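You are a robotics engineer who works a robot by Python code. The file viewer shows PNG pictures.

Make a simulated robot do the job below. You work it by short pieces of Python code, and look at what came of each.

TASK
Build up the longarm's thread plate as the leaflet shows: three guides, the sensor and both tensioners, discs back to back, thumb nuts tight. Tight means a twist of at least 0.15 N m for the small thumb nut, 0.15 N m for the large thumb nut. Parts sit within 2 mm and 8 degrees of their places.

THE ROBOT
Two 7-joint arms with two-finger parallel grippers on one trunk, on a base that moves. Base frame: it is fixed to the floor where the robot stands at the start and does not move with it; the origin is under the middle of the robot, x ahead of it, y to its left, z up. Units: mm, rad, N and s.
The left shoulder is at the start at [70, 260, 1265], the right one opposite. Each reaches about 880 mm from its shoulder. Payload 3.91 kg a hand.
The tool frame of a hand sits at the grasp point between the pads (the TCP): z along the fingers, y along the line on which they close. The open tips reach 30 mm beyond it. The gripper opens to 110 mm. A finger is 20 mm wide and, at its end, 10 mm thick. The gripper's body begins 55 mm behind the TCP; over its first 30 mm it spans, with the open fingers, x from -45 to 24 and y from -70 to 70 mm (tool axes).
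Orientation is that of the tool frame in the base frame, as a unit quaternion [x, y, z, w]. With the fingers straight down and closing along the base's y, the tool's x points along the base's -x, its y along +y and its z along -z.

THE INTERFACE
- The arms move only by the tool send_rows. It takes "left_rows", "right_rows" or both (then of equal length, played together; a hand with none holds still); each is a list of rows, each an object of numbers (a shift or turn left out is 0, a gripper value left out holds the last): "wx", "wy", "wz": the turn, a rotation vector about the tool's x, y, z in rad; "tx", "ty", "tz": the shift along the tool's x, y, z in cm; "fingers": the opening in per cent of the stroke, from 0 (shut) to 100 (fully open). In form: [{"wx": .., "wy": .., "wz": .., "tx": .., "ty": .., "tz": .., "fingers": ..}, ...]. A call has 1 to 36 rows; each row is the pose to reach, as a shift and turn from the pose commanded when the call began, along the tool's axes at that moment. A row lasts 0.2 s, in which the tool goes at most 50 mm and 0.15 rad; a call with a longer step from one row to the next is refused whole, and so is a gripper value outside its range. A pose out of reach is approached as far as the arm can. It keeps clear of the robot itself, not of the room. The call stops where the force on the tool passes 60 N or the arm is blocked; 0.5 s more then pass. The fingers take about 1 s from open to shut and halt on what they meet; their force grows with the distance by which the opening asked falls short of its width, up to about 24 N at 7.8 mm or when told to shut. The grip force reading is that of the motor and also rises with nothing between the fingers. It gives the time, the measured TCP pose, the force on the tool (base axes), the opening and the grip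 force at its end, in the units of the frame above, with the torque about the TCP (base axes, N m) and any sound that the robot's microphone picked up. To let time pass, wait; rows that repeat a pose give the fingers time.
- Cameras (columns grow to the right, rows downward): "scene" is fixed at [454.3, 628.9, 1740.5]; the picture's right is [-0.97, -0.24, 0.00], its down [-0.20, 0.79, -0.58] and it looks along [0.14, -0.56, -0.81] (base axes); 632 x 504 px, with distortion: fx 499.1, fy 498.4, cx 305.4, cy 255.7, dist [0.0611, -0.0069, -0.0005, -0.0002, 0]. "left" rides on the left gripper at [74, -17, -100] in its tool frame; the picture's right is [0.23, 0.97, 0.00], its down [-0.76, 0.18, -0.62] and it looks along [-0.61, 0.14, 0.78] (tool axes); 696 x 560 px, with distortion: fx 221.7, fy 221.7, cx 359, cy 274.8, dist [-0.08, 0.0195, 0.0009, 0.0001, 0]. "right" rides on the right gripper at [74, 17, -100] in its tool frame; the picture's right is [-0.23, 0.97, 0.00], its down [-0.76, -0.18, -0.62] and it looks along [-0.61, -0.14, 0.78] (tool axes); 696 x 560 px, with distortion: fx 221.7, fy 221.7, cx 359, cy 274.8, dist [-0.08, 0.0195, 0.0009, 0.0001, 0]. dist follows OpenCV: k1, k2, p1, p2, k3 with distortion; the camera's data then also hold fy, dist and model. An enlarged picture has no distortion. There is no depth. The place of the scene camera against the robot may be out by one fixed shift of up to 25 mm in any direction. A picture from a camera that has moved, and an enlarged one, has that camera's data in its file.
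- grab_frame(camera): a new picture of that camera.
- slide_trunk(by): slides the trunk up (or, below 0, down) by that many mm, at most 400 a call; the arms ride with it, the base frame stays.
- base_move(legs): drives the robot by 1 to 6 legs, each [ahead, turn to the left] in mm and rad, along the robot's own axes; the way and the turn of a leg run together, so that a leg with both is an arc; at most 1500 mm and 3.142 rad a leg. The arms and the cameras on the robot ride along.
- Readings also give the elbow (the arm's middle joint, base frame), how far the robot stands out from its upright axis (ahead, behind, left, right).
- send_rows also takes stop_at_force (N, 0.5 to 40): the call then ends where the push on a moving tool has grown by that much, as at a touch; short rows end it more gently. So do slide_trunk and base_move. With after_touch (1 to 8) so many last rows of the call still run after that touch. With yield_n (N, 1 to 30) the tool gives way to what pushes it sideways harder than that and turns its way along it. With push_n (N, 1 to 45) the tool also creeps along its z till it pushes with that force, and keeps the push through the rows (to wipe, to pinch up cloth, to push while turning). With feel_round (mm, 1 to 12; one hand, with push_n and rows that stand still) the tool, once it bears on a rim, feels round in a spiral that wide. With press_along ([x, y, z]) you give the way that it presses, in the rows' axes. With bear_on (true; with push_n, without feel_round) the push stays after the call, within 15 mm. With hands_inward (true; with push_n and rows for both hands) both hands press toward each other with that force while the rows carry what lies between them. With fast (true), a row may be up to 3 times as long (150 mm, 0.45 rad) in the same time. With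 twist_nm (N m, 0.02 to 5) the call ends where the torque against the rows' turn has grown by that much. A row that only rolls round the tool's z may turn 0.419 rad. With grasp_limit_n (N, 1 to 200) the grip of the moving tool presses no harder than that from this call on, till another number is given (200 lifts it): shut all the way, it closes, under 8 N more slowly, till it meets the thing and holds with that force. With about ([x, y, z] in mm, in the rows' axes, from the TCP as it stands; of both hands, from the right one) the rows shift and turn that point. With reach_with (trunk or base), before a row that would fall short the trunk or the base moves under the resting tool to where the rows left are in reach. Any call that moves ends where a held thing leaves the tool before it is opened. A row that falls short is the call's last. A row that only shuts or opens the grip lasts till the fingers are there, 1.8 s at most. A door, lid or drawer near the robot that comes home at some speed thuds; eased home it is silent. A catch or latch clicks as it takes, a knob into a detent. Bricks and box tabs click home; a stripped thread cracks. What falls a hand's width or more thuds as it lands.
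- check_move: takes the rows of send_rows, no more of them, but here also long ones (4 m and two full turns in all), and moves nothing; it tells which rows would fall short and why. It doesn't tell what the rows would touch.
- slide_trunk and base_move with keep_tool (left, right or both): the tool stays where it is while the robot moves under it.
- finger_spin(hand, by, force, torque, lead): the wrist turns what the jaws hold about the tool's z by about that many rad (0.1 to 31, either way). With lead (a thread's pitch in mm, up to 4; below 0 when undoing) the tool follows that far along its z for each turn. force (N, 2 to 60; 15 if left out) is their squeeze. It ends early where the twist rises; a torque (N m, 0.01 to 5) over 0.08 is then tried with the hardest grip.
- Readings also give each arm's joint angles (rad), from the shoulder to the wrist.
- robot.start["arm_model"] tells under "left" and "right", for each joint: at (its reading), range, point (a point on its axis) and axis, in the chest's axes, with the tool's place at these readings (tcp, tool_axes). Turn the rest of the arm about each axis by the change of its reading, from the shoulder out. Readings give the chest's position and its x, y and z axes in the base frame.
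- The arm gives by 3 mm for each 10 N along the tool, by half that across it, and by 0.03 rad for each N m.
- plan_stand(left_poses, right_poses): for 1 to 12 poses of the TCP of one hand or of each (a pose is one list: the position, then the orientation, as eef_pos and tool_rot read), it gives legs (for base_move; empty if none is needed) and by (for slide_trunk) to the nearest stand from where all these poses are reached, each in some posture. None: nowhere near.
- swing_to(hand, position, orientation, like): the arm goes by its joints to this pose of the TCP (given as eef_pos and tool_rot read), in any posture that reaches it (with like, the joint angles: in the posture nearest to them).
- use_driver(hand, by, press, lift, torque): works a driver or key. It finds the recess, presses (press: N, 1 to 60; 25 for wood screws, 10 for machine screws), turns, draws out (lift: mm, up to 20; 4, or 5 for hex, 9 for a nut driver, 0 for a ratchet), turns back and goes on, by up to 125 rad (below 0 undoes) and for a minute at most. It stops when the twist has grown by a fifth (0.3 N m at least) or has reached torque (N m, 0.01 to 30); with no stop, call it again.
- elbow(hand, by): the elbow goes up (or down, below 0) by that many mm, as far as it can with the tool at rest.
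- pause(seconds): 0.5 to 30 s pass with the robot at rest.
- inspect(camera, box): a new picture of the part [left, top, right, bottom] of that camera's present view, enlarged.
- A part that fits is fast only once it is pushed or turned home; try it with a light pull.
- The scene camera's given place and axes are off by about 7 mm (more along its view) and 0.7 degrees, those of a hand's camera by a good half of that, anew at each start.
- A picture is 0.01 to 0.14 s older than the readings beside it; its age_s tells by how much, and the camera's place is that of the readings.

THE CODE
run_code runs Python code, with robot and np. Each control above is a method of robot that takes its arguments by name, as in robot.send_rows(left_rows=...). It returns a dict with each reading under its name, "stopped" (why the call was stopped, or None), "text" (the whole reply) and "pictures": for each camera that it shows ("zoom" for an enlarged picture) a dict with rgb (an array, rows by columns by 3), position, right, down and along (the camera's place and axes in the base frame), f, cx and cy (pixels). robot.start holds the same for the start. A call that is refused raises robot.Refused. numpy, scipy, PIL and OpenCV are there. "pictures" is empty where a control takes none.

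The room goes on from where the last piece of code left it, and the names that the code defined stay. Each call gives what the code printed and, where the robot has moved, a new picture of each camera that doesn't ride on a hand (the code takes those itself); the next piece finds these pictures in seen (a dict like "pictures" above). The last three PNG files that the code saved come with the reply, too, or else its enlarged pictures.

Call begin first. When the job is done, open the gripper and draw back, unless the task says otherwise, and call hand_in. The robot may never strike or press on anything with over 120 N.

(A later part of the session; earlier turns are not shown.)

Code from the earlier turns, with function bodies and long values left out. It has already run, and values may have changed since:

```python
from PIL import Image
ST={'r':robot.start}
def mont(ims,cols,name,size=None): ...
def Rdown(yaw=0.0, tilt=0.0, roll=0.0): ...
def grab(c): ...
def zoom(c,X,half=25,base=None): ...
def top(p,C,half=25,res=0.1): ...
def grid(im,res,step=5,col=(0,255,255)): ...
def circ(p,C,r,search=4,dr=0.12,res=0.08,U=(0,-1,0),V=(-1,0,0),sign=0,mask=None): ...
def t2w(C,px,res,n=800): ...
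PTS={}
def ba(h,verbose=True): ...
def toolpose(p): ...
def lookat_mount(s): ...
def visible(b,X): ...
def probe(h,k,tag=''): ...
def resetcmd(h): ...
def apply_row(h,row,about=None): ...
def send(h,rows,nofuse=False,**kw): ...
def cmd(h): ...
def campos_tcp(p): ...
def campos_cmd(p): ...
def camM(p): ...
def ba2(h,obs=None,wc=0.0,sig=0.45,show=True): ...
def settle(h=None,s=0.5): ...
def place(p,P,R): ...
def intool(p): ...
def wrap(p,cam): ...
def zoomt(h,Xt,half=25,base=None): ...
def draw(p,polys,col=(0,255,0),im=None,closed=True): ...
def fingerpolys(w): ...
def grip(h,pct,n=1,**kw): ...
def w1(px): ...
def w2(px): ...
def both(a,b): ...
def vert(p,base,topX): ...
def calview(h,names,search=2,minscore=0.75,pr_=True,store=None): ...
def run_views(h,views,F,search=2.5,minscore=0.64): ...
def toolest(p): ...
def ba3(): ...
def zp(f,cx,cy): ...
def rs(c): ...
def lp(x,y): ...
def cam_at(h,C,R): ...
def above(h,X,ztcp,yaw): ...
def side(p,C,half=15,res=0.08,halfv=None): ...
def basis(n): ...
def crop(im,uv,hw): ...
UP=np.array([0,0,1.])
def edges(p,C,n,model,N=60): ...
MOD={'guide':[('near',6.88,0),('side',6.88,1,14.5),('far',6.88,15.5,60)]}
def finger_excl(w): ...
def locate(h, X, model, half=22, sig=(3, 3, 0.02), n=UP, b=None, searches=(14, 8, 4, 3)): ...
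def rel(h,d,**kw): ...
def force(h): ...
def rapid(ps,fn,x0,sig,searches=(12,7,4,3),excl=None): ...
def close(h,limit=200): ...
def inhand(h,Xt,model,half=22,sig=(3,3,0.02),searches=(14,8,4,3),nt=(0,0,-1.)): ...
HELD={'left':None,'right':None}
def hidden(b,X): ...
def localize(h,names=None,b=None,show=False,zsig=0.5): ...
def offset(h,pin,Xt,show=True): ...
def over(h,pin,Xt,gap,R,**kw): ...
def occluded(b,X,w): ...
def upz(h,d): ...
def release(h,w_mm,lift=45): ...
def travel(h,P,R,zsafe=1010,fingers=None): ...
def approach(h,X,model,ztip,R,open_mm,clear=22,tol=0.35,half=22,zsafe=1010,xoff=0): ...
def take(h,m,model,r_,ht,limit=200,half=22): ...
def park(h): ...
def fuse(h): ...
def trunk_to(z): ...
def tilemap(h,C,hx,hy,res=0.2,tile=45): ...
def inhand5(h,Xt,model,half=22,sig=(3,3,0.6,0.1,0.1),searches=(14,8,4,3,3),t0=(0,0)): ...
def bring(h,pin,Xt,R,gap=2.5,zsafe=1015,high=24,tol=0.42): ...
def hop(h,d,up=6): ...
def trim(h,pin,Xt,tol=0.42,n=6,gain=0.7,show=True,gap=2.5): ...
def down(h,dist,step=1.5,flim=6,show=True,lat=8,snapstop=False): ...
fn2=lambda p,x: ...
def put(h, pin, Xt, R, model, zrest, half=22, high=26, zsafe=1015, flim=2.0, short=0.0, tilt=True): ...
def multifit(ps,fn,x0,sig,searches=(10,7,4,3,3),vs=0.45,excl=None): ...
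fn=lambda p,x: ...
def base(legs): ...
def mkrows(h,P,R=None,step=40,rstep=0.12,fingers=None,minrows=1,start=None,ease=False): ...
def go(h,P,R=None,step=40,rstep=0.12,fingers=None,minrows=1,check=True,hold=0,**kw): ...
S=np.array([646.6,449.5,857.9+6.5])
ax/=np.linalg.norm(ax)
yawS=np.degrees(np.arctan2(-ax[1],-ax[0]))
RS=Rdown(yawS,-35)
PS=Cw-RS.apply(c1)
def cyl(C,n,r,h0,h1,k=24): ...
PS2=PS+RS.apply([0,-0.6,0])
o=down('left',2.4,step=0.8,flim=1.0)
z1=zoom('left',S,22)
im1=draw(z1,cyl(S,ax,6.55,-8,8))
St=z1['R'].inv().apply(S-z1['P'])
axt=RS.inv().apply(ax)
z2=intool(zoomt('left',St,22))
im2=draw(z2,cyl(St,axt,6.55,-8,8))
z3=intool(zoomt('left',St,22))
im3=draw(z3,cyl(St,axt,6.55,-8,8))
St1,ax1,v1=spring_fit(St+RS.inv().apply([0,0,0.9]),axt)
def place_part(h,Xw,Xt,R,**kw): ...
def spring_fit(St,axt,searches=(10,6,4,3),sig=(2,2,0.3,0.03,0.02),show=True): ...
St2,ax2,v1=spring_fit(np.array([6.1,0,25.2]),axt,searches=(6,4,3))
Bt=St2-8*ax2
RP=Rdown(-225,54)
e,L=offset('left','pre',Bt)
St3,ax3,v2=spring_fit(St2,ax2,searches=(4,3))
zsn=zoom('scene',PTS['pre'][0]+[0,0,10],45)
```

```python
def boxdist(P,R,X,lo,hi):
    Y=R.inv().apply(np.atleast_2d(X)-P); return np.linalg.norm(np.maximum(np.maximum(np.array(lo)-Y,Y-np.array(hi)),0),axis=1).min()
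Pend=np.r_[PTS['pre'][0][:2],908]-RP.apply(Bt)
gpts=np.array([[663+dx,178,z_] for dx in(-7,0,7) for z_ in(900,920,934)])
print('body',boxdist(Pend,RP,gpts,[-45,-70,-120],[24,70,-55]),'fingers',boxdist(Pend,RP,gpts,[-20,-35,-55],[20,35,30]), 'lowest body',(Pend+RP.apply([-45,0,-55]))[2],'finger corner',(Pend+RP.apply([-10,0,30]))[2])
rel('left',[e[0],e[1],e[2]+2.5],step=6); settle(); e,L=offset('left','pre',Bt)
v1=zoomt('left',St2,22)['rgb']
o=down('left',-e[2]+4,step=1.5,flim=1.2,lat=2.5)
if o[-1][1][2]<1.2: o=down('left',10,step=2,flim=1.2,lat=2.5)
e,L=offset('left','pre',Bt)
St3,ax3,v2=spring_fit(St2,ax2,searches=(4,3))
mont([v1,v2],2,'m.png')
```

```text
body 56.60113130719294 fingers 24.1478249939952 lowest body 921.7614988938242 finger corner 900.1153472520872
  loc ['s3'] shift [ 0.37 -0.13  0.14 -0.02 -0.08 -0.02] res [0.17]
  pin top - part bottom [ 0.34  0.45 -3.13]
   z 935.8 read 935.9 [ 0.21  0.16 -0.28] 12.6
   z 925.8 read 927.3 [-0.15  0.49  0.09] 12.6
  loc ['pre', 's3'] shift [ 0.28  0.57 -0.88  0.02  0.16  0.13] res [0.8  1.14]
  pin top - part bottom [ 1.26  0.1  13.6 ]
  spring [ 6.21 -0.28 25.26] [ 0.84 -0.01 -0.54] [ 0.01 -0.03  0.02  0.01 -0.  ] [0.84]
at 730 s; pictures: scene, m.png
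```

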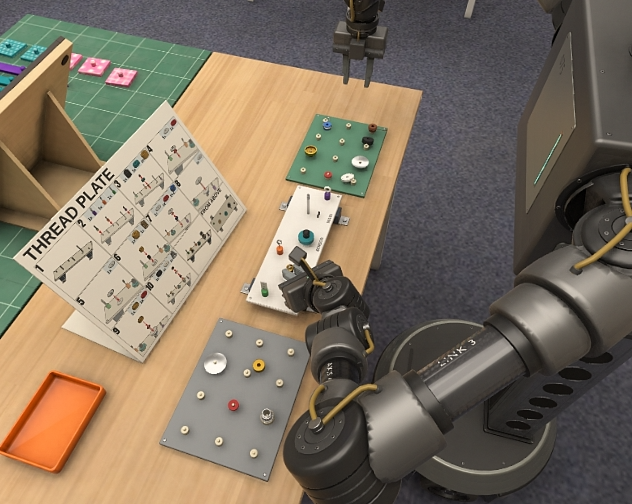

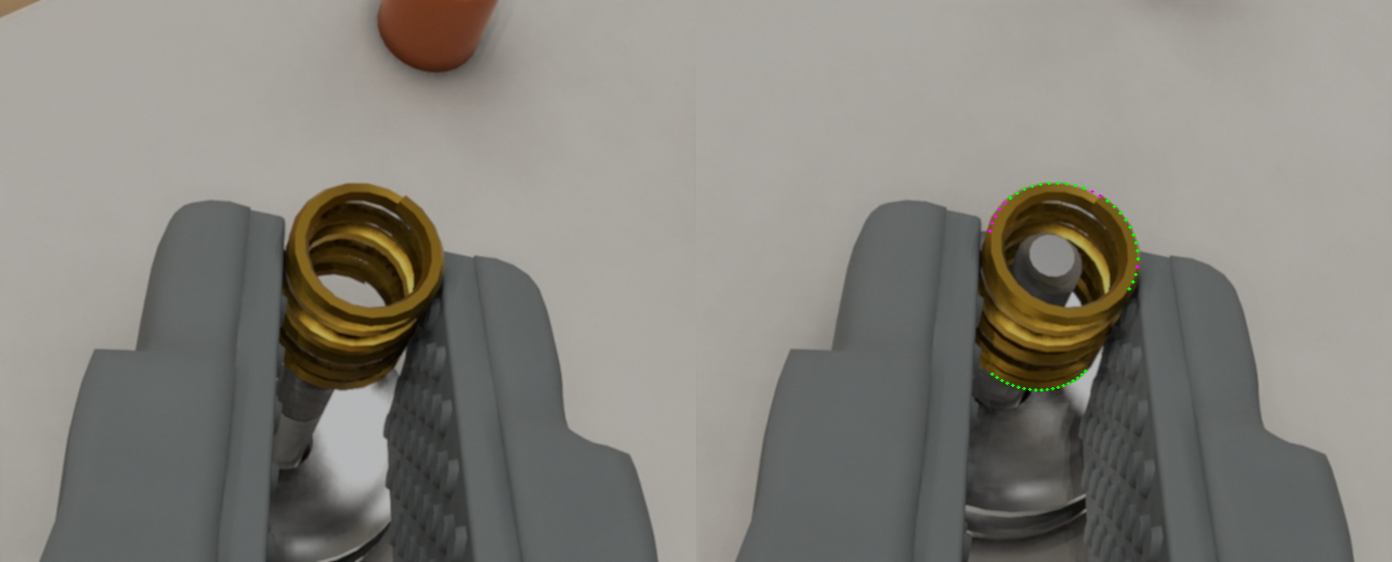

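```python
o=down('left',1.5,step=1.5,flim=1.2,lat=2.5)
release('left',22,45)
go('left',[625,190,1000],Rdown(-180,20)); go('left',[625,200,985],Rdown(-90,-10)); trunk_to(1340)
go('left',[625,205,950],Rdown(-90,-35),fingers=100,hold=1); settle()
X=np.r_[PTS['pre'][0][:2],905]; z1=zoom('left',X,26)
Xn=PTS['bnut'][0]
go('left',[Xn[0],Xn[1]+60,960],Rdown(-90,-35)); go('left',[Xn[0],Xn[1]+60,925],Rdown(-90,-35),hold=1); settle(); z2=zoom('left',Xn-[0,0,6],22)
mont([z1['rgb'][::-1,::-1],z2['rgb'][::-1,::-1]],2,'m.png')
```

```text
z 924.3 read 925.3 [ 0.27  0.15 -0.19] 12.6
trunk [120.7, 0.5, 1341.9] [625.6, 200.2, 985.0] [590.7, -349.8, 1052.2] [1.611, 0.564, -2.009, 1.798, -0.991, 0.003, 1.21] [1.888, 0.826, -2.173, 1.983, -1.148, 0.052, 1.1] [525.6, 439.0, 1342.4]
at 746 s; pictures: scene, m.png
```

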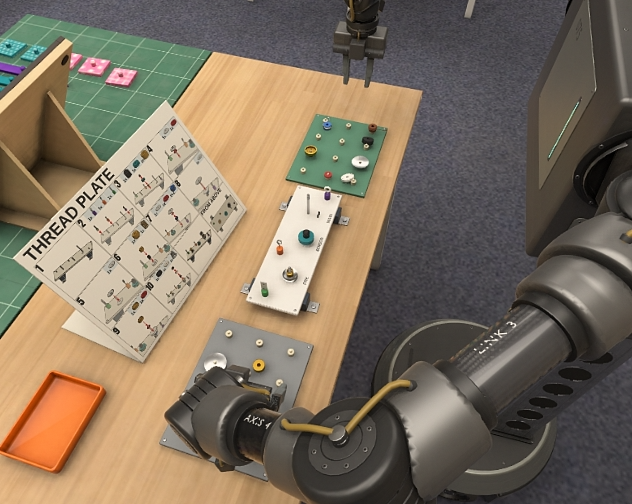

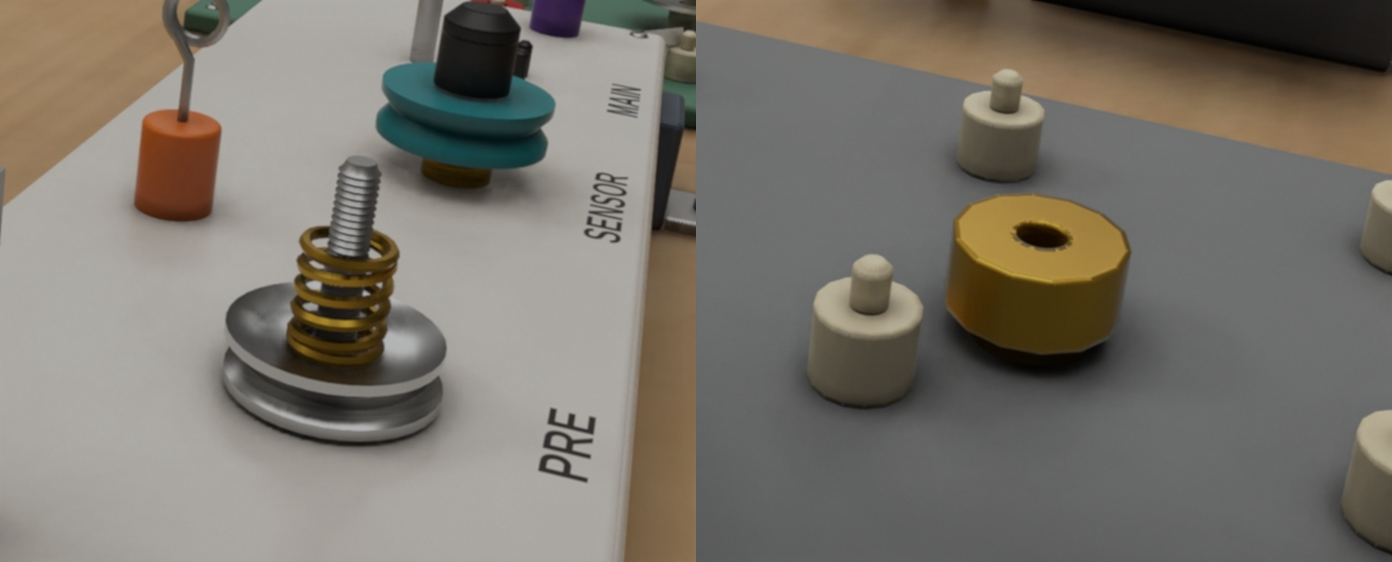

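```python
go('left',[Xn[0],Xn[1]+30,965],Rdown(-90,-10))
MOD['bnut']=[('all',11.0,14),('all',3.4,14),('near',11.1,4,50)]
X=np.r_[Xn[:2],857.9]
m=approach('left',X,MOD['bnut'],862.5,Rdown(-135),31,clear=25,tol=0.4,zsafe=950)
close('left'); settle(s=2)
m1=inhand('left',m['Xt'],MOD['bnut']); print(m1['Xt'],m1['g'],ST['r']['left_grip_width'])
mont([m['vis'],m1['vis']],2,'m.png')
```

```text
hover [633.76 319.24 857.9 ] [ 1.18 -0.57 59.45] 0.61
  low [633.28 318.67 857.9 ] [-0.66  1.05 34.56] 0.57 [ 0.3   0.13 -0.24]
  low [633.41 318.73 857.9 ] [-0.42  0.14 34.63] 0.57 [-0.15  0.24 -0.05]
  closed: width 21.9 force 23.6 F [ 0.01 -0.01 -0.17]
[-0.75 -0.01 34.63] 0.71 21.9
at 760 s; pictures: scene, m.png
```

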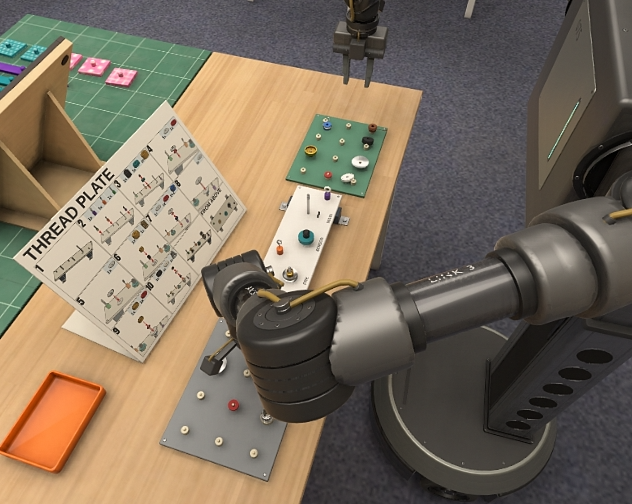

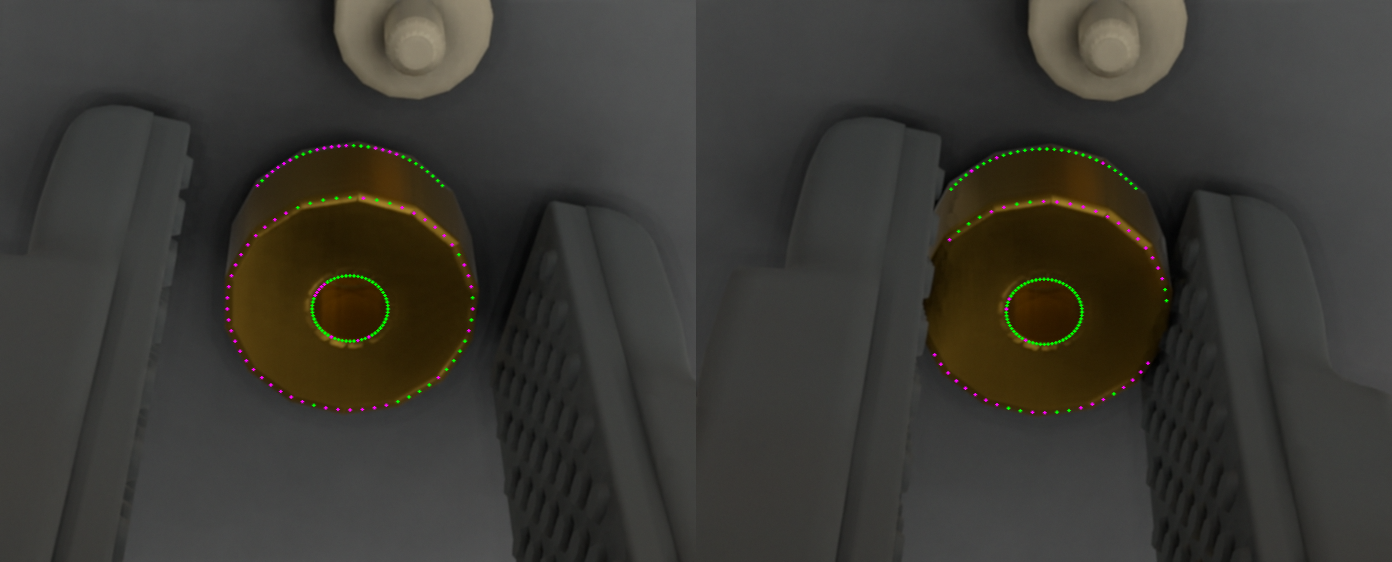

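```python
HELD['left']=(m1['Xt'],11.5,14)
rel('left',[0,0,50],step=8); settle()
MOD['bnut']=[('all',11.2,13.7),('all',3.4,13.7),('near',11.2,4.3,50)]
m3=inhand5('left',m1['Xt'],MOD['bnut'],sig=(3,3,0.2,0.03,0.03),searches=(8,5,3,3)); Xt=m3['Xt']
e,L=bring('left','pre',Xt,Rdown(-70),high=30,zsafe=1000,tol=0.35)
m4=inhand5('left',Xt,MOD['bnut'],sig=(3,3,0.2,0.03,0.03),searches=(8,5,3,3))
if np.hypot(e[0],e[1])<0.6 and np.linalg.norm(m4['Xt']-Xt)<0.5:
    o=down('left',-e[2]+5,step=0.8,flim=2.5)
e,L=offset('left','pre',Xt); print(ST['r']['text'])
mont([m3['vis'],m4['vis']],2,'m.png')
```

```text
in hand [-0.65 -0.11 34.52] tilt deg [-0.55  0.35] [0.65]
  loc ['s3', 's4'] shift [ 0.59 -0.64  0.24 -0.12 -0.16  0.06] res [0.5  0.52]
  pin top - part bottom [ -0.72  -0.32 -30.08]
  trim [-0.21 -0.18 -2.67] ['s3', 's4']
  in hand [-0.84 -0.1  34.36] tilt deg [0.64 0.13] [0.73]
   z 951.5 read 951.7 [ 0.49 -0.55 -0.13] 21.9
  loc ['s3', 's4'] shift [ 0.13 -0.33 -0.31 -0.06  0.03 -0.04] res [0.38 0.29]
  pin top - part bottom [-0.   -0.34  5.2 ]
t: 782.2
left_eef_pos: [626.5, 127.0, 951.7]
left_tool_rot: [0.573, 0.82, -0.001, -0.001]
left_wrist_force: [0.8, 0.1, -0.6]
left_mean force: [0.49, -0.55, -0.13]
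left_wrist_torque: [-0.03, -0.03, -0.02]
left_grip_width: 21.9
left_finger_force: 23.9
left_joint angles: [1.529, 0.265, -1.972, 1.635, -1.161, -0.065, 1.717]
left_elbow: [562.6, 333.5, 1312.8]
right_eef_pos: [590.7, -349.5, 1050.7]
right_tool_rot: [0.708, -0.706, 0.001, -0.003]
right_wrist_force: [0.1, -0.4, 0.3]
right_mean force: [-0.09, -0.09, -0.09]
right_wrist_torque: [-0.01, 0.01, -0.02]
right_grip_width: 38.6
right_finger_force: 0.0
right_joint angles: [1.892, 0.826, -2.175, 1.984, -1.15, 0.056, 1.101]
right_elbow: [459.9, -520.7, 1411.0]
left joints allow a turn about the tool's z of: [4.887, -1.396]
trunk travel left (down, up): [-851.0, 89.0]
robot x, y, heading: [120.7, -2.3, -0.002]
stands out: [566.0, 284.0, 404.0, 602.0]
chest position: [121.0, -0.5, 1340.5]
chest axes: [[1.0, -0.0015, -0.0002], [0.0015, 1.0, 0.0002], [0.0002, -0.0002, 1.0]]
at 782 s; pictures: scene, m.png
```

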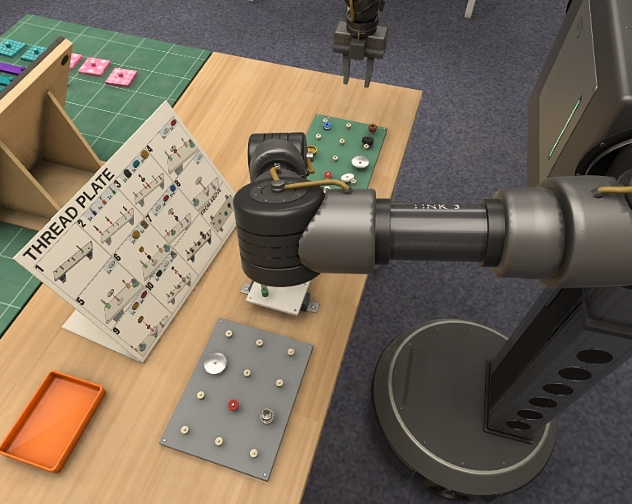

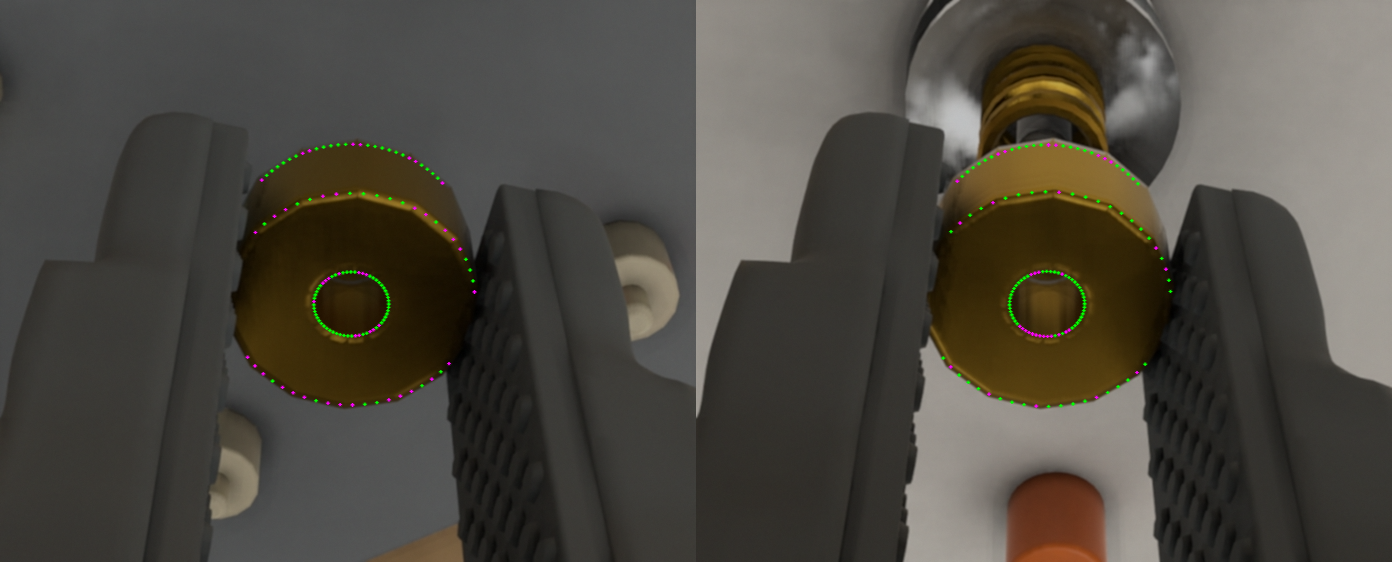

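```python
o=down('left',8,step=0.8,flim=2.5)
e,L=offset('left','pre',Xt)
m4=inhand5('left',Xt,MOD['bnut'],sig=(3,3,0.2,0.03,0.03),searches=(8,5,3,3))
Image.fromarray(m4['vis']).save('m.png')
```

```text
z 948.3 read 948.8 [ 1.17 -1.73 -0.37] 21.9
   z 947.5 read 948.8 [ 0.54 -2.53 -0.01] 21.9
   z 946.7 read 948.8 [-0.34 -0.72  2.99] 21.9
  loc ['s3', 's4'] shift [-0.52  0.07 -0.37  0.01  0.15 -0.05] res [0.49 0.24]
  pin top - part bottom [-0.13  0.11  8.18]
  in hand [-0.76 -0.1  34.41] tilt deg [ 0.32 -0.18] [0.85]
at 788 s; pictures: scene, m.png
```

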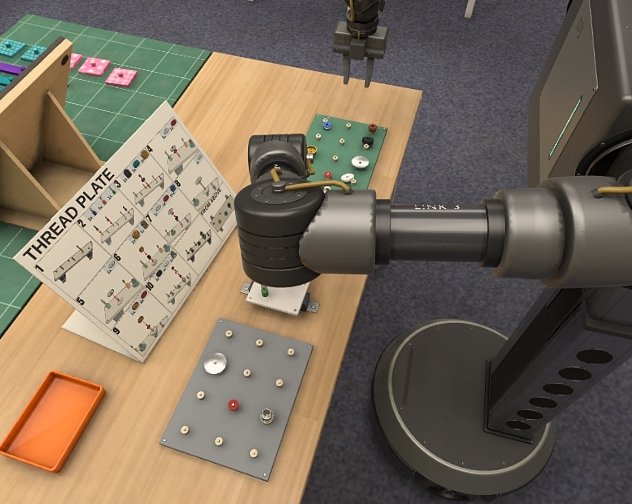

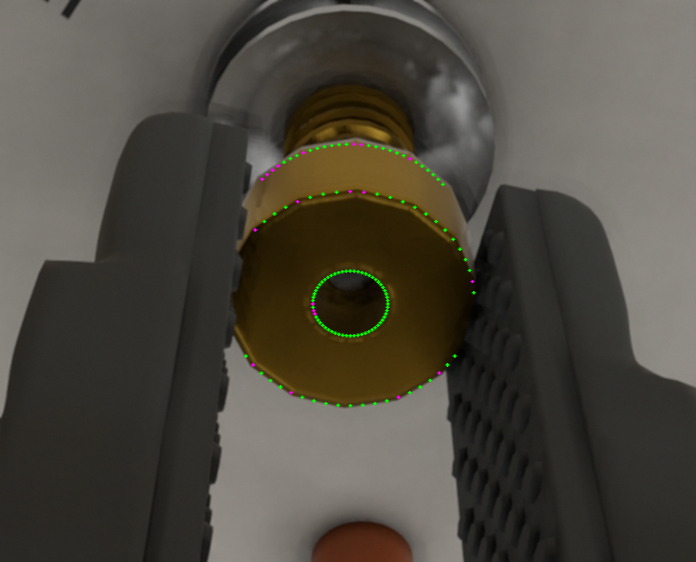

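```python
def turn(h,ang,Xt,lead=1.0,twist=None,n=None,hold=3):
    n=n or max(2,int(np.ceil(abs(ang)/0.14))); rows=[dict(wz=float(ang*i/n),tz=float(lead*ang/2/np.pi*i/n/10)) for i in range(1,n+1)]; rows+=[rows[-1]]*hold
    kw={} if twist is None else dict(twist_nm=twist)
    r=send(h,rows,nofuse=True,about=[float(v) for v in Xt],**kw)
    print('   t',r['t'],'pos',r[h+'_eef_pos'],'F',force(h),'T',r[h+'_wrist_torque'],'w',r[h+'_grip_width'],'j7',r[h+'_joint angles'][6]); return r
Xt=m4['Xt']
for i in range(5):
    r=turn('left',0.85,Xt,twist=0.12)
    if r['stopped'] or np.linalg.norm(force('left'))>12: break
e,L=offset('left','pre',Xt)
m4=inhand5('left',Xt,MOD['bnut'],sig=(3,3,0.2,0.03,0.03),searches=(8,5,3,3))
Image.fromarray(m4['vis']).save('m.png')
```

```text
t 789.7 pos [626.0, 126.3, 946.9] F [-0.45  0.21  5.36] T [0.02, 0.01, 0.02] w 21.9 j7 0.906
   t 791.8 pos [626.3, 125.9, 946.7] F [-0.54 -0.6   3.62] T [0.0, 0.02, 0.02] w 21.9 j7 0.096
   t 794.1 pos [627.1, 124.4, 947.0] F [0.78 0.48 4.41] T [0.0, 0.0, -0.02] w 21.9 j7 -0.747
   t 796.1 pos [626.2, 124.4, 947.3] F [1.69 1.34 4.7 ] T [0.02, 0.05, -0.01] w 21.9 j7 -1.585
   t 798.2 pos [625.7, 124.5, 947.0] F [2.05 1.22 4.79] T [0.02, 0.03, 0.02] w 21.9 j7 -2.409
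  loc ['s4'] shift [ 0.15  0.18  0.11  0.05 -0.02 -0.02] res [0.12]
  pin top - part bottom [-0.08 -0.28  9.52]
  in hand [-0.81 -0.14 34.26] tilt deg [0.12 0.29] [0.8]
at 798 s; pictures: scene, m.png
```

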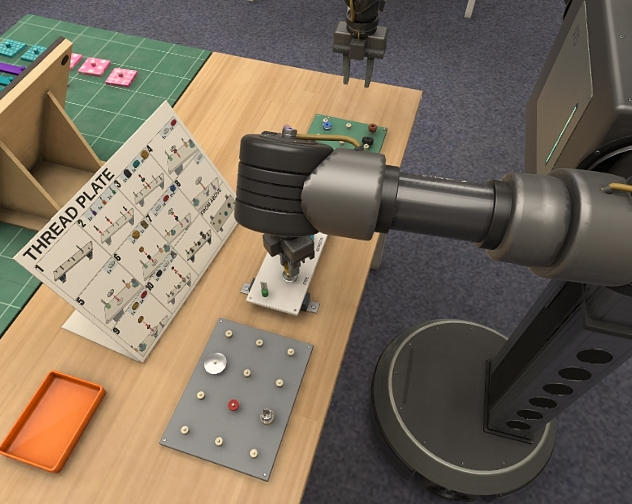

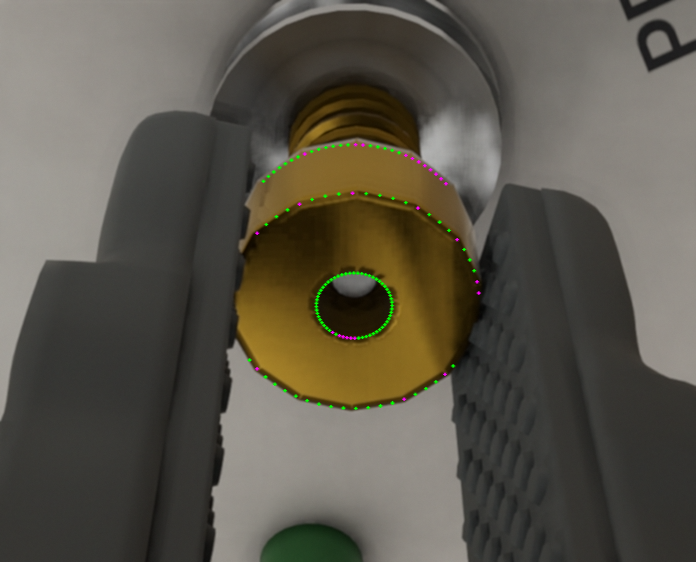

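```python
def regrip(h,pin,yaws,model,zb,grip_z=34.5,open_mm=31):
    # open, turn back by way of yaws, centre on the nut, shut
    F=force(h)
    if F[2]>2: upz(h,F[2]*0.35)
    grip(h,open_mm/1.1); HELD[h]=None; settle()
    X=np.r_[PTS[pin][0][:2],zb]
    for y in yaws: go(h,X+[0,0,grip_z],Rdown(y),rstep=0.14)
    settle()
    for i in range(3):
        L=localize(h); m=locate(h,X,model,b=L['b'],searches=(10,6,4,3),sig=(3,3,0.02))
        e=X+[0,0,grip_z]-L['P']; print('  centre',e,L['used'],'seen',m['Xt'],m['g'])
        if np.hypot(e[0],e[1])<0.45 or i==2: break
        hop(h,[0.7*e[0],0.7*e[1],0],up=3)
    close(h)
    return L['R'].inv().apply(X-L['P']),m
def stroke(h,Xt,total=4.25,twist=0.1,lead=1.0):
    done=0
    for i in range(int(round(total/0.85))):
        r=turn(h,0.85,Xt,twist=twist,lead=lead)
        if r['stopped'] or np.linalg.norm(force(h))>12 or abs(r[h+'_wrist_torque'][2])>twist: return True
    return False
Xt,m=regrip('left','pre',[-200,-70],MOD['bnut'],912.9)
hit=stroke('left',Xt); print(hit)
m4=inhand('left',Xt,MOD['bnut'],searches=(8,5,3,3)); Image.fromarray(m4['vis']).save('m.png')
```

```text
z 947.7 read 947.0 [0.19 0.35 1.21]
  centre [-0.33 -0.36  0.12] ['s3', 's4'] seen [-0.58 -0.38 34.21] 0.81
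  centre [ 0.15  0.16 -0.22] ['s3', 's4'] seen [-0.14  0.28 34.39] 0.83
  closed: width 21.2 force 24.0 F [0.98 0.35 0.14]
   t 812.9 pos [625.7, 125.5, 946.3] F [0.2  0.47 0.7 ] T [0.0, -0.01, -0.02] w 21.2 j7 0.892
   t 815.0 pos [625.7, 125.6, 946.1] F [-0.13  0.11  0.38] T [-0.05, -0.01, -0.07] w 21.2 j7 0.091
   t 817.1 pos [625.8, 125.6, 946.0] F [-0.2  -0.23  0.7 ] T [0.0, 0.02, -0.04] w 21.2 j7 -0.728
   t 819.2 pos [625.8, 125.5, 945.9] F [-0.54  0.01  0.29] T [0.04, 0.04, -0.01] w 21.2 j7 -1.573
   t 821.3 pos [625.8, 125.5, 945.7] F [-0.77  0.58  0.09] T [-0.06, -0.03, 0.01] w 21.2 j7 -2.412
False
at 821 s; pictures: scene, m.png
```

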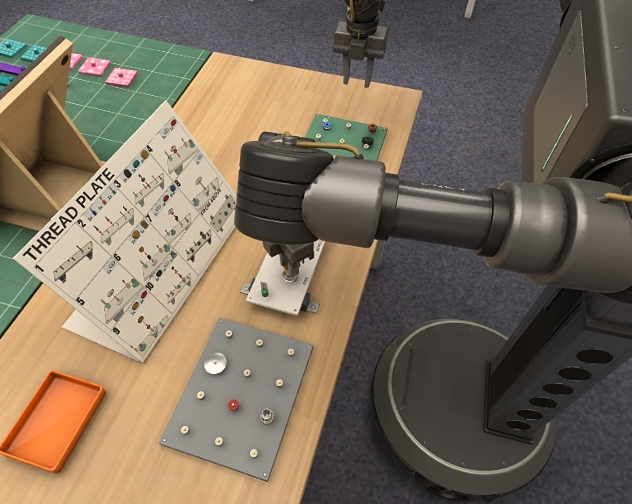

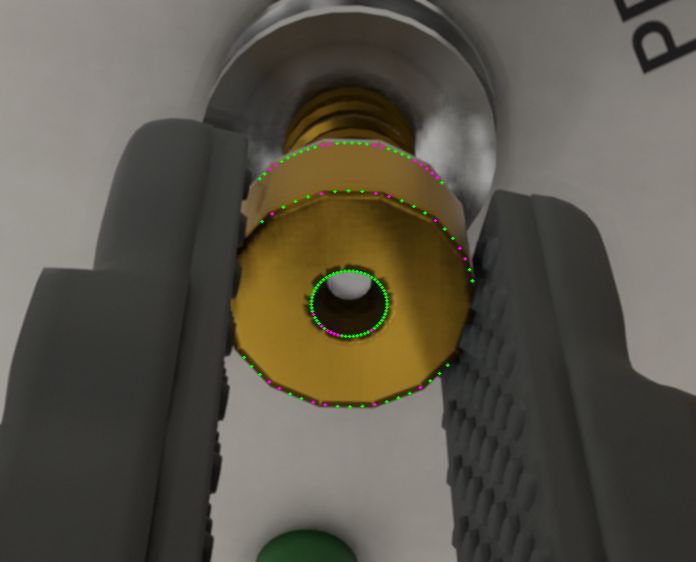

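```python
zb=912.2
for k in range(4):
    Xt,m=regrip('left','pre',[-200,-70],MOD['bnut'],zb)
    hit=stroke('left',Xt); zb-=0.68
    if hit: break
print(hit,zb)
m4=inhand('left',Xt,MOD['bnut'],searches=(8,5,3,3)); Image.fromarray(m4['vis']).save('m.png')
```

```text
centre [-0.18  0.08 -0.41] ['pre', 's3', 's4'] seen [-0.32 -0.03 35.09] 0.75
  closed: width 21.3 force 23.7 F [-0.79  1.35  0.16]
   t 833.3 pos [625.8, 124.8, 948.6] F [-1.03  0.57  0.38] T [-0.07, 0.06, 0.04] w 20.6 j7 0.916
   t 835.4 pos [625.6, 125.0, 948.5] F [0.08 0.03 0.52] T [0.07, -0.01, 0.0] w 20.6 j7 0.096
   t 837.5 pos [625.7, 125.3, 948.4] F [-0.16  0.2   0.27] T [0.01, 0.01, 0.0] w 20.6 j7 -0.707
   t 839.6 pos [626.0, 125.7, 946.4] F [ 0.07 -2.32  0.07] T [-0.01, -0.04, -0.01] w 20.6 j7 -1.557
   t 841.7 pos [626.3, 125.6, 946.3] F [-0.34 -1.81  0.19] T [-0.09, 0.11, -0.02] w 20.6 j7 -2.414
  centre [-0.1  -0.61 -0.07] ['pre', 's3', 's4'] seen [-0.56 -0.5  34.24] 0.82
  centre [ 0.25 -0.13 -0.39] ['pre', 's3', 's4'] seen [-0.17 -0.01 34.42] 0.83
  closed: width 21.9 force 23.9 F [0.14 0.29 0.34]
   t 856.0 pos [626.1, 125.4, 946.4] F [-0.51  0.28  0.45] T [0.0, -0.04, -0.04] w 21.9 j7 0.897
   t 858.1 pos [626.2, 125.3, 946.3] F [-0.32  0.24  1.44] T [-0.01, 0.04, 0.03] w 21.9 j7 0.079
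   t 860.2 pos [626.1, 125.2, 946.2] F [-0.44  0.16  0.79] T [0.05, -0.01, -0.03] w 21.9 j7 -0.742
   t 862.3 pos [626.1, 125.2, 946.0] F [-0.56  0.79  0.59] T [0.0, -0.06, 0.01] w 21.9 j7 -1.578
   t 864.4 pos [626.0, 125.2, 945.9] F [-0.49  0.51  0.41] T [0.01, -0.02, -0.01] w 21.9 j7 -2.423
  centre [-0.12  0.14 -0.48] ['pre', 's3', 's4'] seen [-0.39  0.11 35.04] 0.72
  closed: width 21.0 force 24.1 F [ 0.29 -0.03  0.15]
   t 876.5 pos [625.8, 124.8, 946.3] F [-0.19  0.47  0.18] T [-0.02, -0.01, 0.0] w 21.0 j7 0.897
   t 878.6 pos [625.0, 124.8, 944.7] F [-0.44  0.73  0.6 ] T [0.07, 0.03, -0.01] w 20.7 j7 0.099
   t 880.7 pos [625.1, 125.3, 944.5] F [-0.32  0.34  0.53] T [-0.01, -0.07, 0.02] w 20.7 j7 -0.724
   t 882.8 pos [625.2, 125.6, 944.8] F [2.2  1.26 0.9 ] T [0.03, 0.08, -0.02] w 20.7 j7 -1.585
   t 884.9 pos [625.5, 125.5, 944.7] F [2.43 1.21 0.59] T [-0.04, -0.05, -0.02] w 20.7 j7 -2.419
  centre [0.04 0.44 0.22] ['pre', 's3', 's4'] seen [-0.02  0.22 34.42] 0.75
  closed: width 22.0 force 23.8 F [-0.52  1.17  2.1 ]
   t 896.8 pos [626.2, 126.2, 944.5] F [2.43 0.82 0.81] T [0.0, -0.01, 0.0] w 22.0 j7 0.878
   t 898.9 pos [626.2, 125.9, 944.4] F [ 2.63 -0.9   0.01] T [0.06, -0.07, 0.01] w 21.7 j7 0.058
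   t 902.2 pos [625.4, 126.3, 944.1] F [-0.31 -2.59  0.19] T [0.0, -0.04, 0.01] w 20.6 j7 -0.737
  STOP: stopped in row 6 (left hand): the torque grew by the amount asked; the commanded pose is now the measured one
   t 905.5 pos [626.5, 125.1, 944.7] F [-0.6  0.2 -0.3] T [-0.02, -0.02, 0.0] w 20.6 j7 -1.422
True 909.4800000000002
at 905 s; pictures: scene, m.png
```

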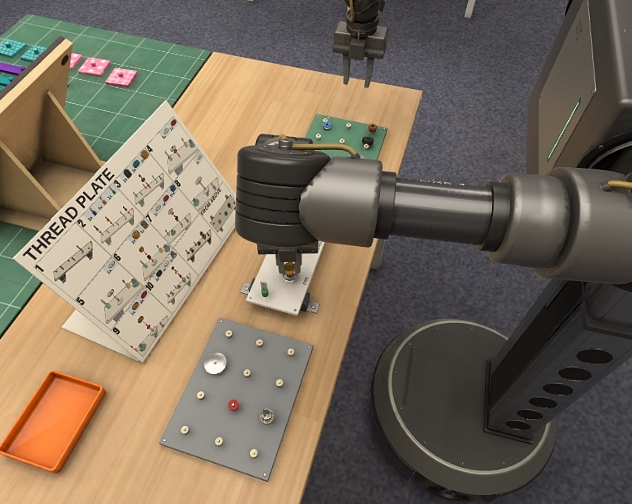

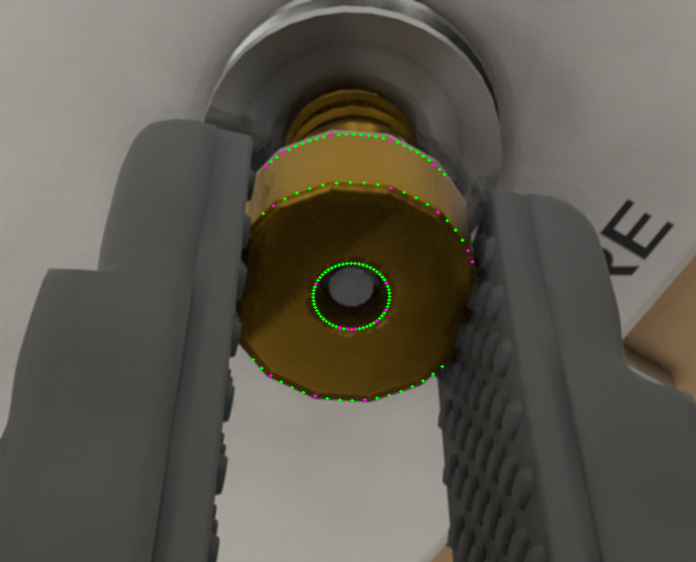

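```python
def torque(h,n=4):
    T=[]
    for i in range(n): r=settle(); T.append(r[h+'_wrist_torque'])
    return np.mean(T,0),np.std(T,0)
def creep(h,Xt,step=0.05,n=8,stop=0.12):
    for i in range(n):
        r=send(h,[dict(wz=step/2,tz=step/4/np.pi/10),dict(wz=step,tz=step/2/np.pi/10)],nofuse=True,about=[float(v) for v in Xt])
        T,s=torque(h); print('   j7',ST['r'][h+'_joint angles'][6],'T',T.round(3).tolist(),'sd',s[2].round(3),'F',force(h),'w',ST['r'][h+'_grip_width'])
        if abs(T[2])>stop: return True
    return False
print(torque('left'))
hit=creep('left',Xt,step=0.06,n=8)
m4=inhand('left',Xt,MOD['bnut'],searches=(8,5,3,3)); Image.fromarray(m4['vis']).save('m.png')
```

```text
(array([ 0.02, -0.  , -0.03]), array([0.  , 0.02, 0.03]))
   j7 -1.475 T [0.005, 0.025, 0.025] sd 0.017 F [-0.36  0.07  0.28] w 20.6
   j7 -1.531 T [-0.012, -0.005, 0.01] sd 0.021 F [-0.44  0.45  0.06] w 20.6
   j7 -1.592 T [0.0, 0.01, 0.032] sd 0.015 F [-0.31  0.65  0.12] w 20.6
   j7 -1.646 T [0.005, 0.005, 0.015] sd 0.017 F [-0.69  0.34  0.62] w 20.6
   j7 -1.724 T [0.018, -0.002, 0.022] sd 0.008 F [-0.4   0.15  0.18] w 20.6
   j7 -1.784 T [0.002, -0.005, 0.01] sd 0.016 F [-0.51  0.37 -0.12] w 20.6
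   j7 -1.838 T [0.025, 0.042, 0.028] sd 0.013 F [-1.18  2.81  0.41] w 20.6
   j7 -1.895 T [0.028, 0.008, 0.03] sd 0.029 F [-0.49  0.15  0.26] w 20.6
at 929 s; pictures: scene, m.png
```

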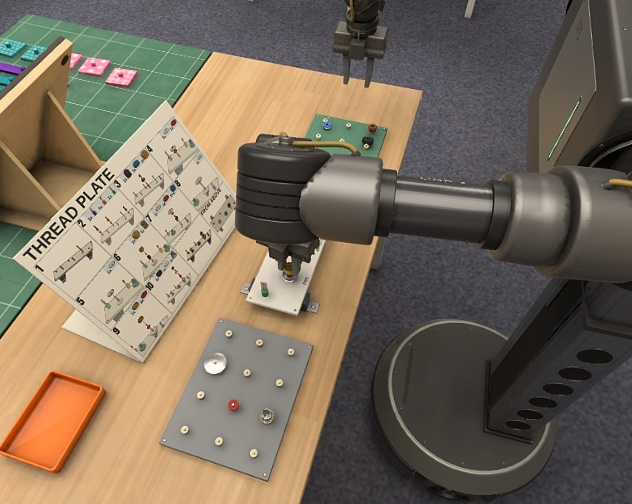

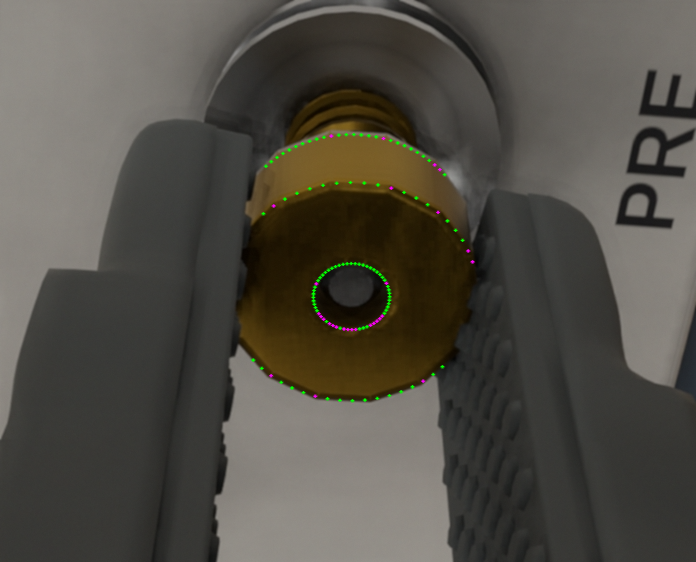

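```python
def regrip(h,pin,yaws,model,zb,grip_z=34.5,open_mm=31,limit=200):
    F=force(h)
    if F[2]>2: upz(h,F[2]*0.35)
    grip(h,open_mm/1.1); HELD[h]=None; settle()
    X=np.r_[PTS[pin][0][:2],zb]
    for y in yaws: go(h,X+[0,0,grip_z],Rdown(y),rstep=0.14)
    settle()
    for i in range(3):
        L=localize(h); m=locate(h,X,model,b=L['b'],searches=(10,6,4,3),sig=(3,3,0.02))
        e=X+[0,0,grip_z]-L['P']
        if np.hypot(e[0],e[1])<0.45 or i==2: break
        hop(h,[0.7*e[0],0.7*e[1],0],up=3)
    z=place(m['z'],L['P'],L['R']); x,g,vis=rapid(z,lambda p,x: edges(p,x,UP,model),X,(0.05,0.05,2),(8,5,3,3),excl=finger_excl(open_mm))
    print('  centre',e,'nut bottom seen at',round(x[2],2),g)
    close(h,limit)
    return L['R'].inv().apply(X-L['P']),x[2]
def stroke(h,Xt,total=4.2,twist=0.13,lead=1.0,part=0.6):
    for i in range(int(round(total/part))):
        r=turn(h,part,Xt,twist=twist,lead=lead,n=int(part/0.06),hold=2)
        if r['stopped'] or np.linalg.norm(force(h))>12 or abs(r[h+'_wrist_torque'][2])>0.085:
            T,s=torque(h); print('   torque',T)
            if abs(T[2])>0.06 or r['stopped'] or np.linalg.norm(force(h))>12: return True
    return False
Xt,zz=regrip('left','pre',[-180,-70],MOD['bnut'],909.7,limit=12)
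hit=stroke('left',Xt); print(hit)
m4=inhand('left',Xt,MOD['bnut'],searches=(8,5,3,3)); Image.fromarray(m4['vis']).save('m.png')
```

```text
centre [ 0.24 -0.09  0.53] nut bottom seen at 910.37 [0.85]
  closed: width 22.0 force 11.5 F [-0.34  0.    0.14]
   t 943.4 pos [625.4, 125.9, 943.3] F [ 2.26  0.51 -0.35] T [-0.03, 0.02, -0.02] w 20.9 j7 1.108
  STOP: stopped in row 3 (left hand): the torque grew by the amount asked; the commanded pose is now the measured one
   t 944.4 pos [625.3, 125.4, 943.3] F [ 0.4 -0.4  1.1] T [0.03, 0.0, -0.09] w 21.0 j7 1.031
   torque [ 0.01  0.03 -0.03]
True
at 946 s; pictures: scene, m.png
```

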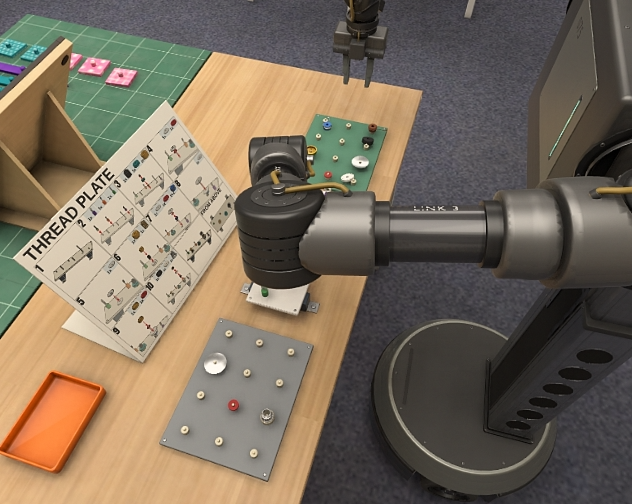

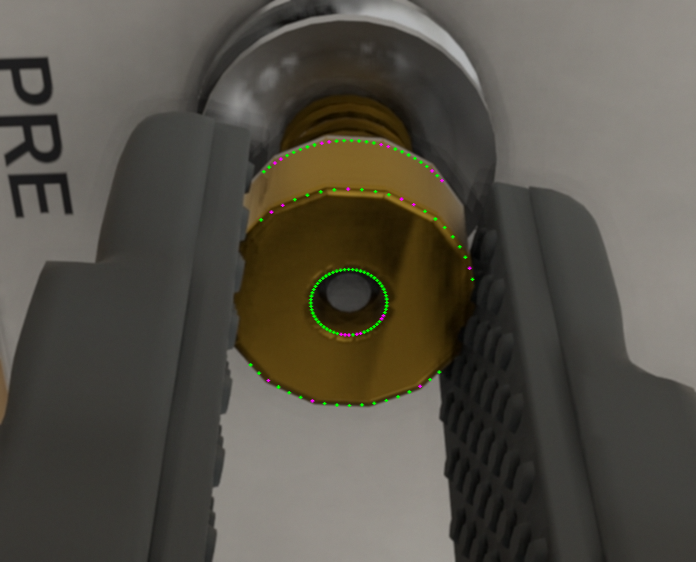

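```python
def creep(h,Xt,step=0.1,n=30,stop=0.075,show=False,lead=1.0):
    out=[]
    for i in range(n):
        tz=lead*step/2/np.pi/10
        r=send(h,[dict(wz=step/2,tz=tz/2),dict(wz=step,tz=tz)],nofuse=True,about=[float(v) for v in Xt])
        T=[r[h+'_wrist_torque'][2]]; T.append(settle()[h+'_wrist_torque'][2])
        if show or np.mean(T)>stop*0.6:
            for k in range(4): T.append(settle()[h+'_wrist_torque'][2])
        t=float(np.mean(T)); out.append(round(t,3))
        if show or t>stop: print('   j7',ST['r'][h+'_joint angles'][6],'Tz %.3f'%t,'F',force(h),'w',ST['r'][h+'_grip_width'],'z',ST['r'][h+'_eef_pos'][2])
        if t>stop or np.linalg.norm(force(h))>12: print('  ',out); return True
    print('  ',out,'j7',ST['r'][h+'_joint angles'][6],'F',force(h),'w',ST['r'][h+'_grip_width']); return False
Xt=m4['Xt']
hit=creep('left',Xt,step=0.11,n=32)
m4=inhand('left',Xt,MOD['bnut'],searches=(8,5,3,3)); Image.fromarray(m4['vis']).save('m.png')
```

```text
j7 -2.267 Tz 0.078 F [-0.27  1.17  0.59] w 21.0 z 943.2
   [0.04, 0.04, 0.03, 0.047, 0.06, 0.053, 0.05, 0.065, 0.06, 0.045, 0.075, 0.04, -0.005, -0.055, 0.073, 0.062, 0.058, 0.038, 0.03, 0.04, 0.025, 0.005, 0.073, 0.072, 0.065, 0.04, 0.045, 0.038, 0.035, -0.045, 0.078]
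at 1027 s; pictures: scene, m.png
```

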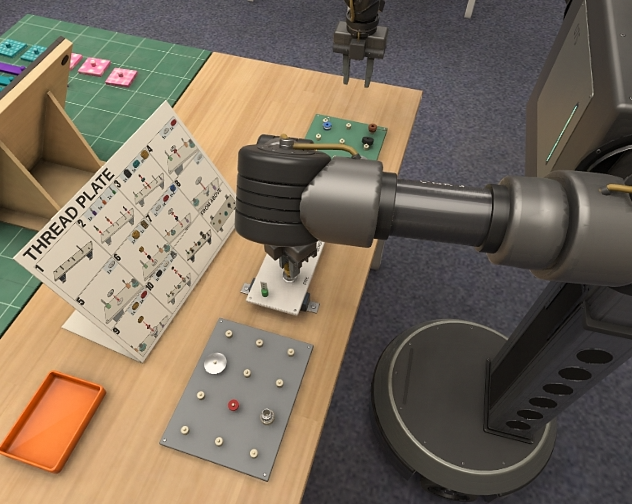

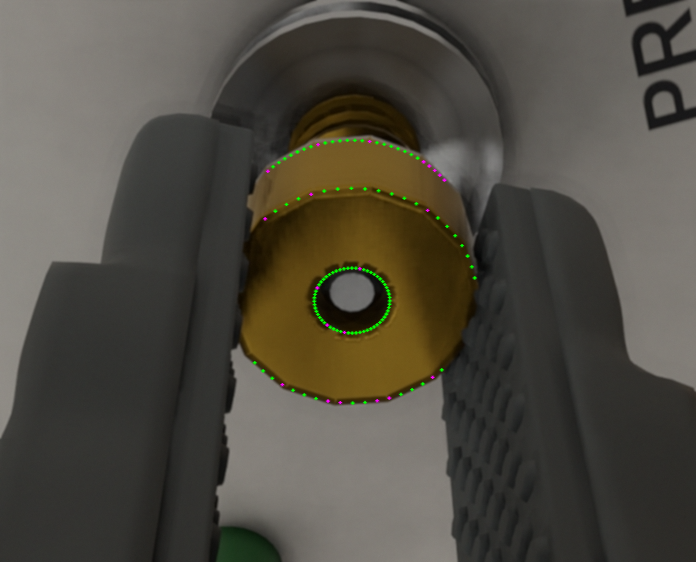

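```python
release('left',31,40); go('left',[625,150,990],Rdown(-190)); go('left',[625,200,985],Rdown(-90,-10))
go('left',[625,215,945],Rdown(-90,-48),fingers=100,hold=1); settle()
X=np.r_[PTS['pre'][0][:2],905]; z1=zoom('left',X,22); print(z1['position'])
im=grid(side(z1,X,22,0.06),0.06,2)
Image.fromarray(im).save('m.png')
```

```text
[609.58 334.04 959.77]
at 1039 s; pictures: scene, m.png
```

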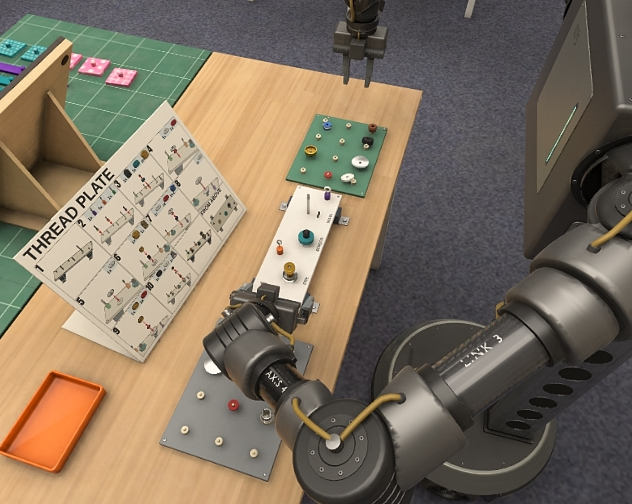

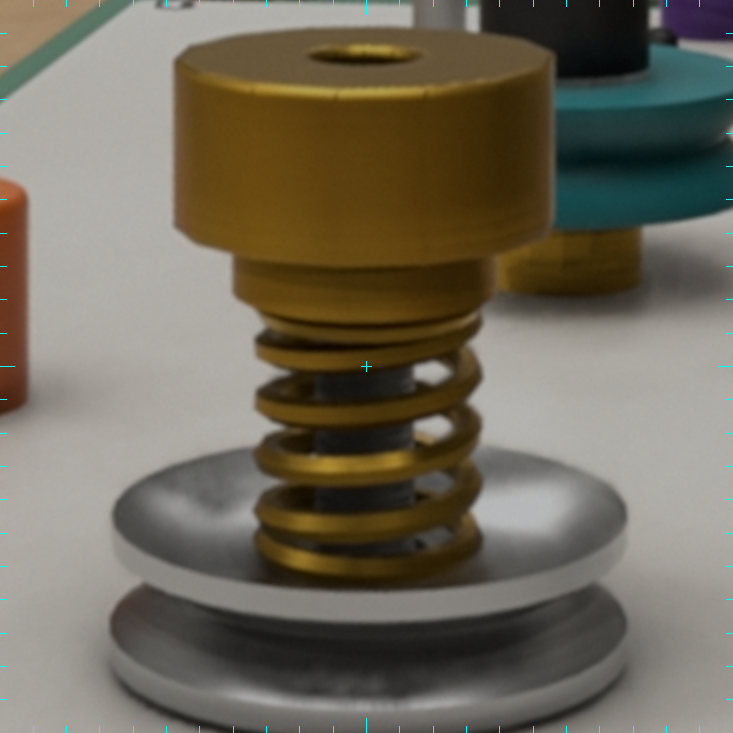

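```python
go('left',[625,180,1000],Rdown(-90,-10),fingers=31/1.1); go('left',np.r_[PTS['pre'][0][:2],975],Rdown(-70))
Xt,zz=regrip('left','pre',[-70],MOD['bnut'],909.5,limit=200)
hit=creep('left',Xt,step=0.1,n=20,stop=0.17,show=True)
m4=inhand('left',Xt,MOD['bnut'],searches=(8,5,3,3)); Image.fromarray(m4['vis']).save('m.png')
```

```text
centre [-0.39  0.09 -0.21] nut bottom seen at 910.24 [0.81]
  closed: width 21.2 force 23.8 F [-1.1   0.01  0.04]
   j7 1.595 Tz 0.025 F [-0.25 -1.17  0.27] w 20.8 z 944.9
   j7 1.497 Tz 0.082 F [-0.64  0.74  0.6 ] w 20.6 z 944.9
   j7 1.403 Tz 0.072 F [-0.83  0.31  0.09] w 20.6 z 944.9
   j7 1.304 Tz 0.087 F [-0.19 -0.07  0.49] w 20.6 z 944.9
   j7 1.206 Tz 0.095 F [-0.63  0.1   0.22] w 20.6 z 944.9
   j7 1.114 Tz 0.097 F [-0.78  0.22  0.5 ] w 20.6 z 944.9
   j7 1.018 Tz 0.080 F [-0.84  0.26  0.72] w 20.5 z 944.8
   j7 0.92 Tz 0.102 F [-0.72  0.57  0.26] w 20.5 z 944.8
   j7 0.827 Tz 0.110 F [-0.94  0.7   0.38] w 20.5 z 944.8
   j7 0.738 Tz 0.278 F [-0.81  0.07  0.18] w 20.9 z 944.8
   [0.025, 0.082, 0.072, 0.087, 0.095, 0.097, 0.08, 0.102, 0.11, 0.278]
at 1082 s; pictures: scene, m.png
```

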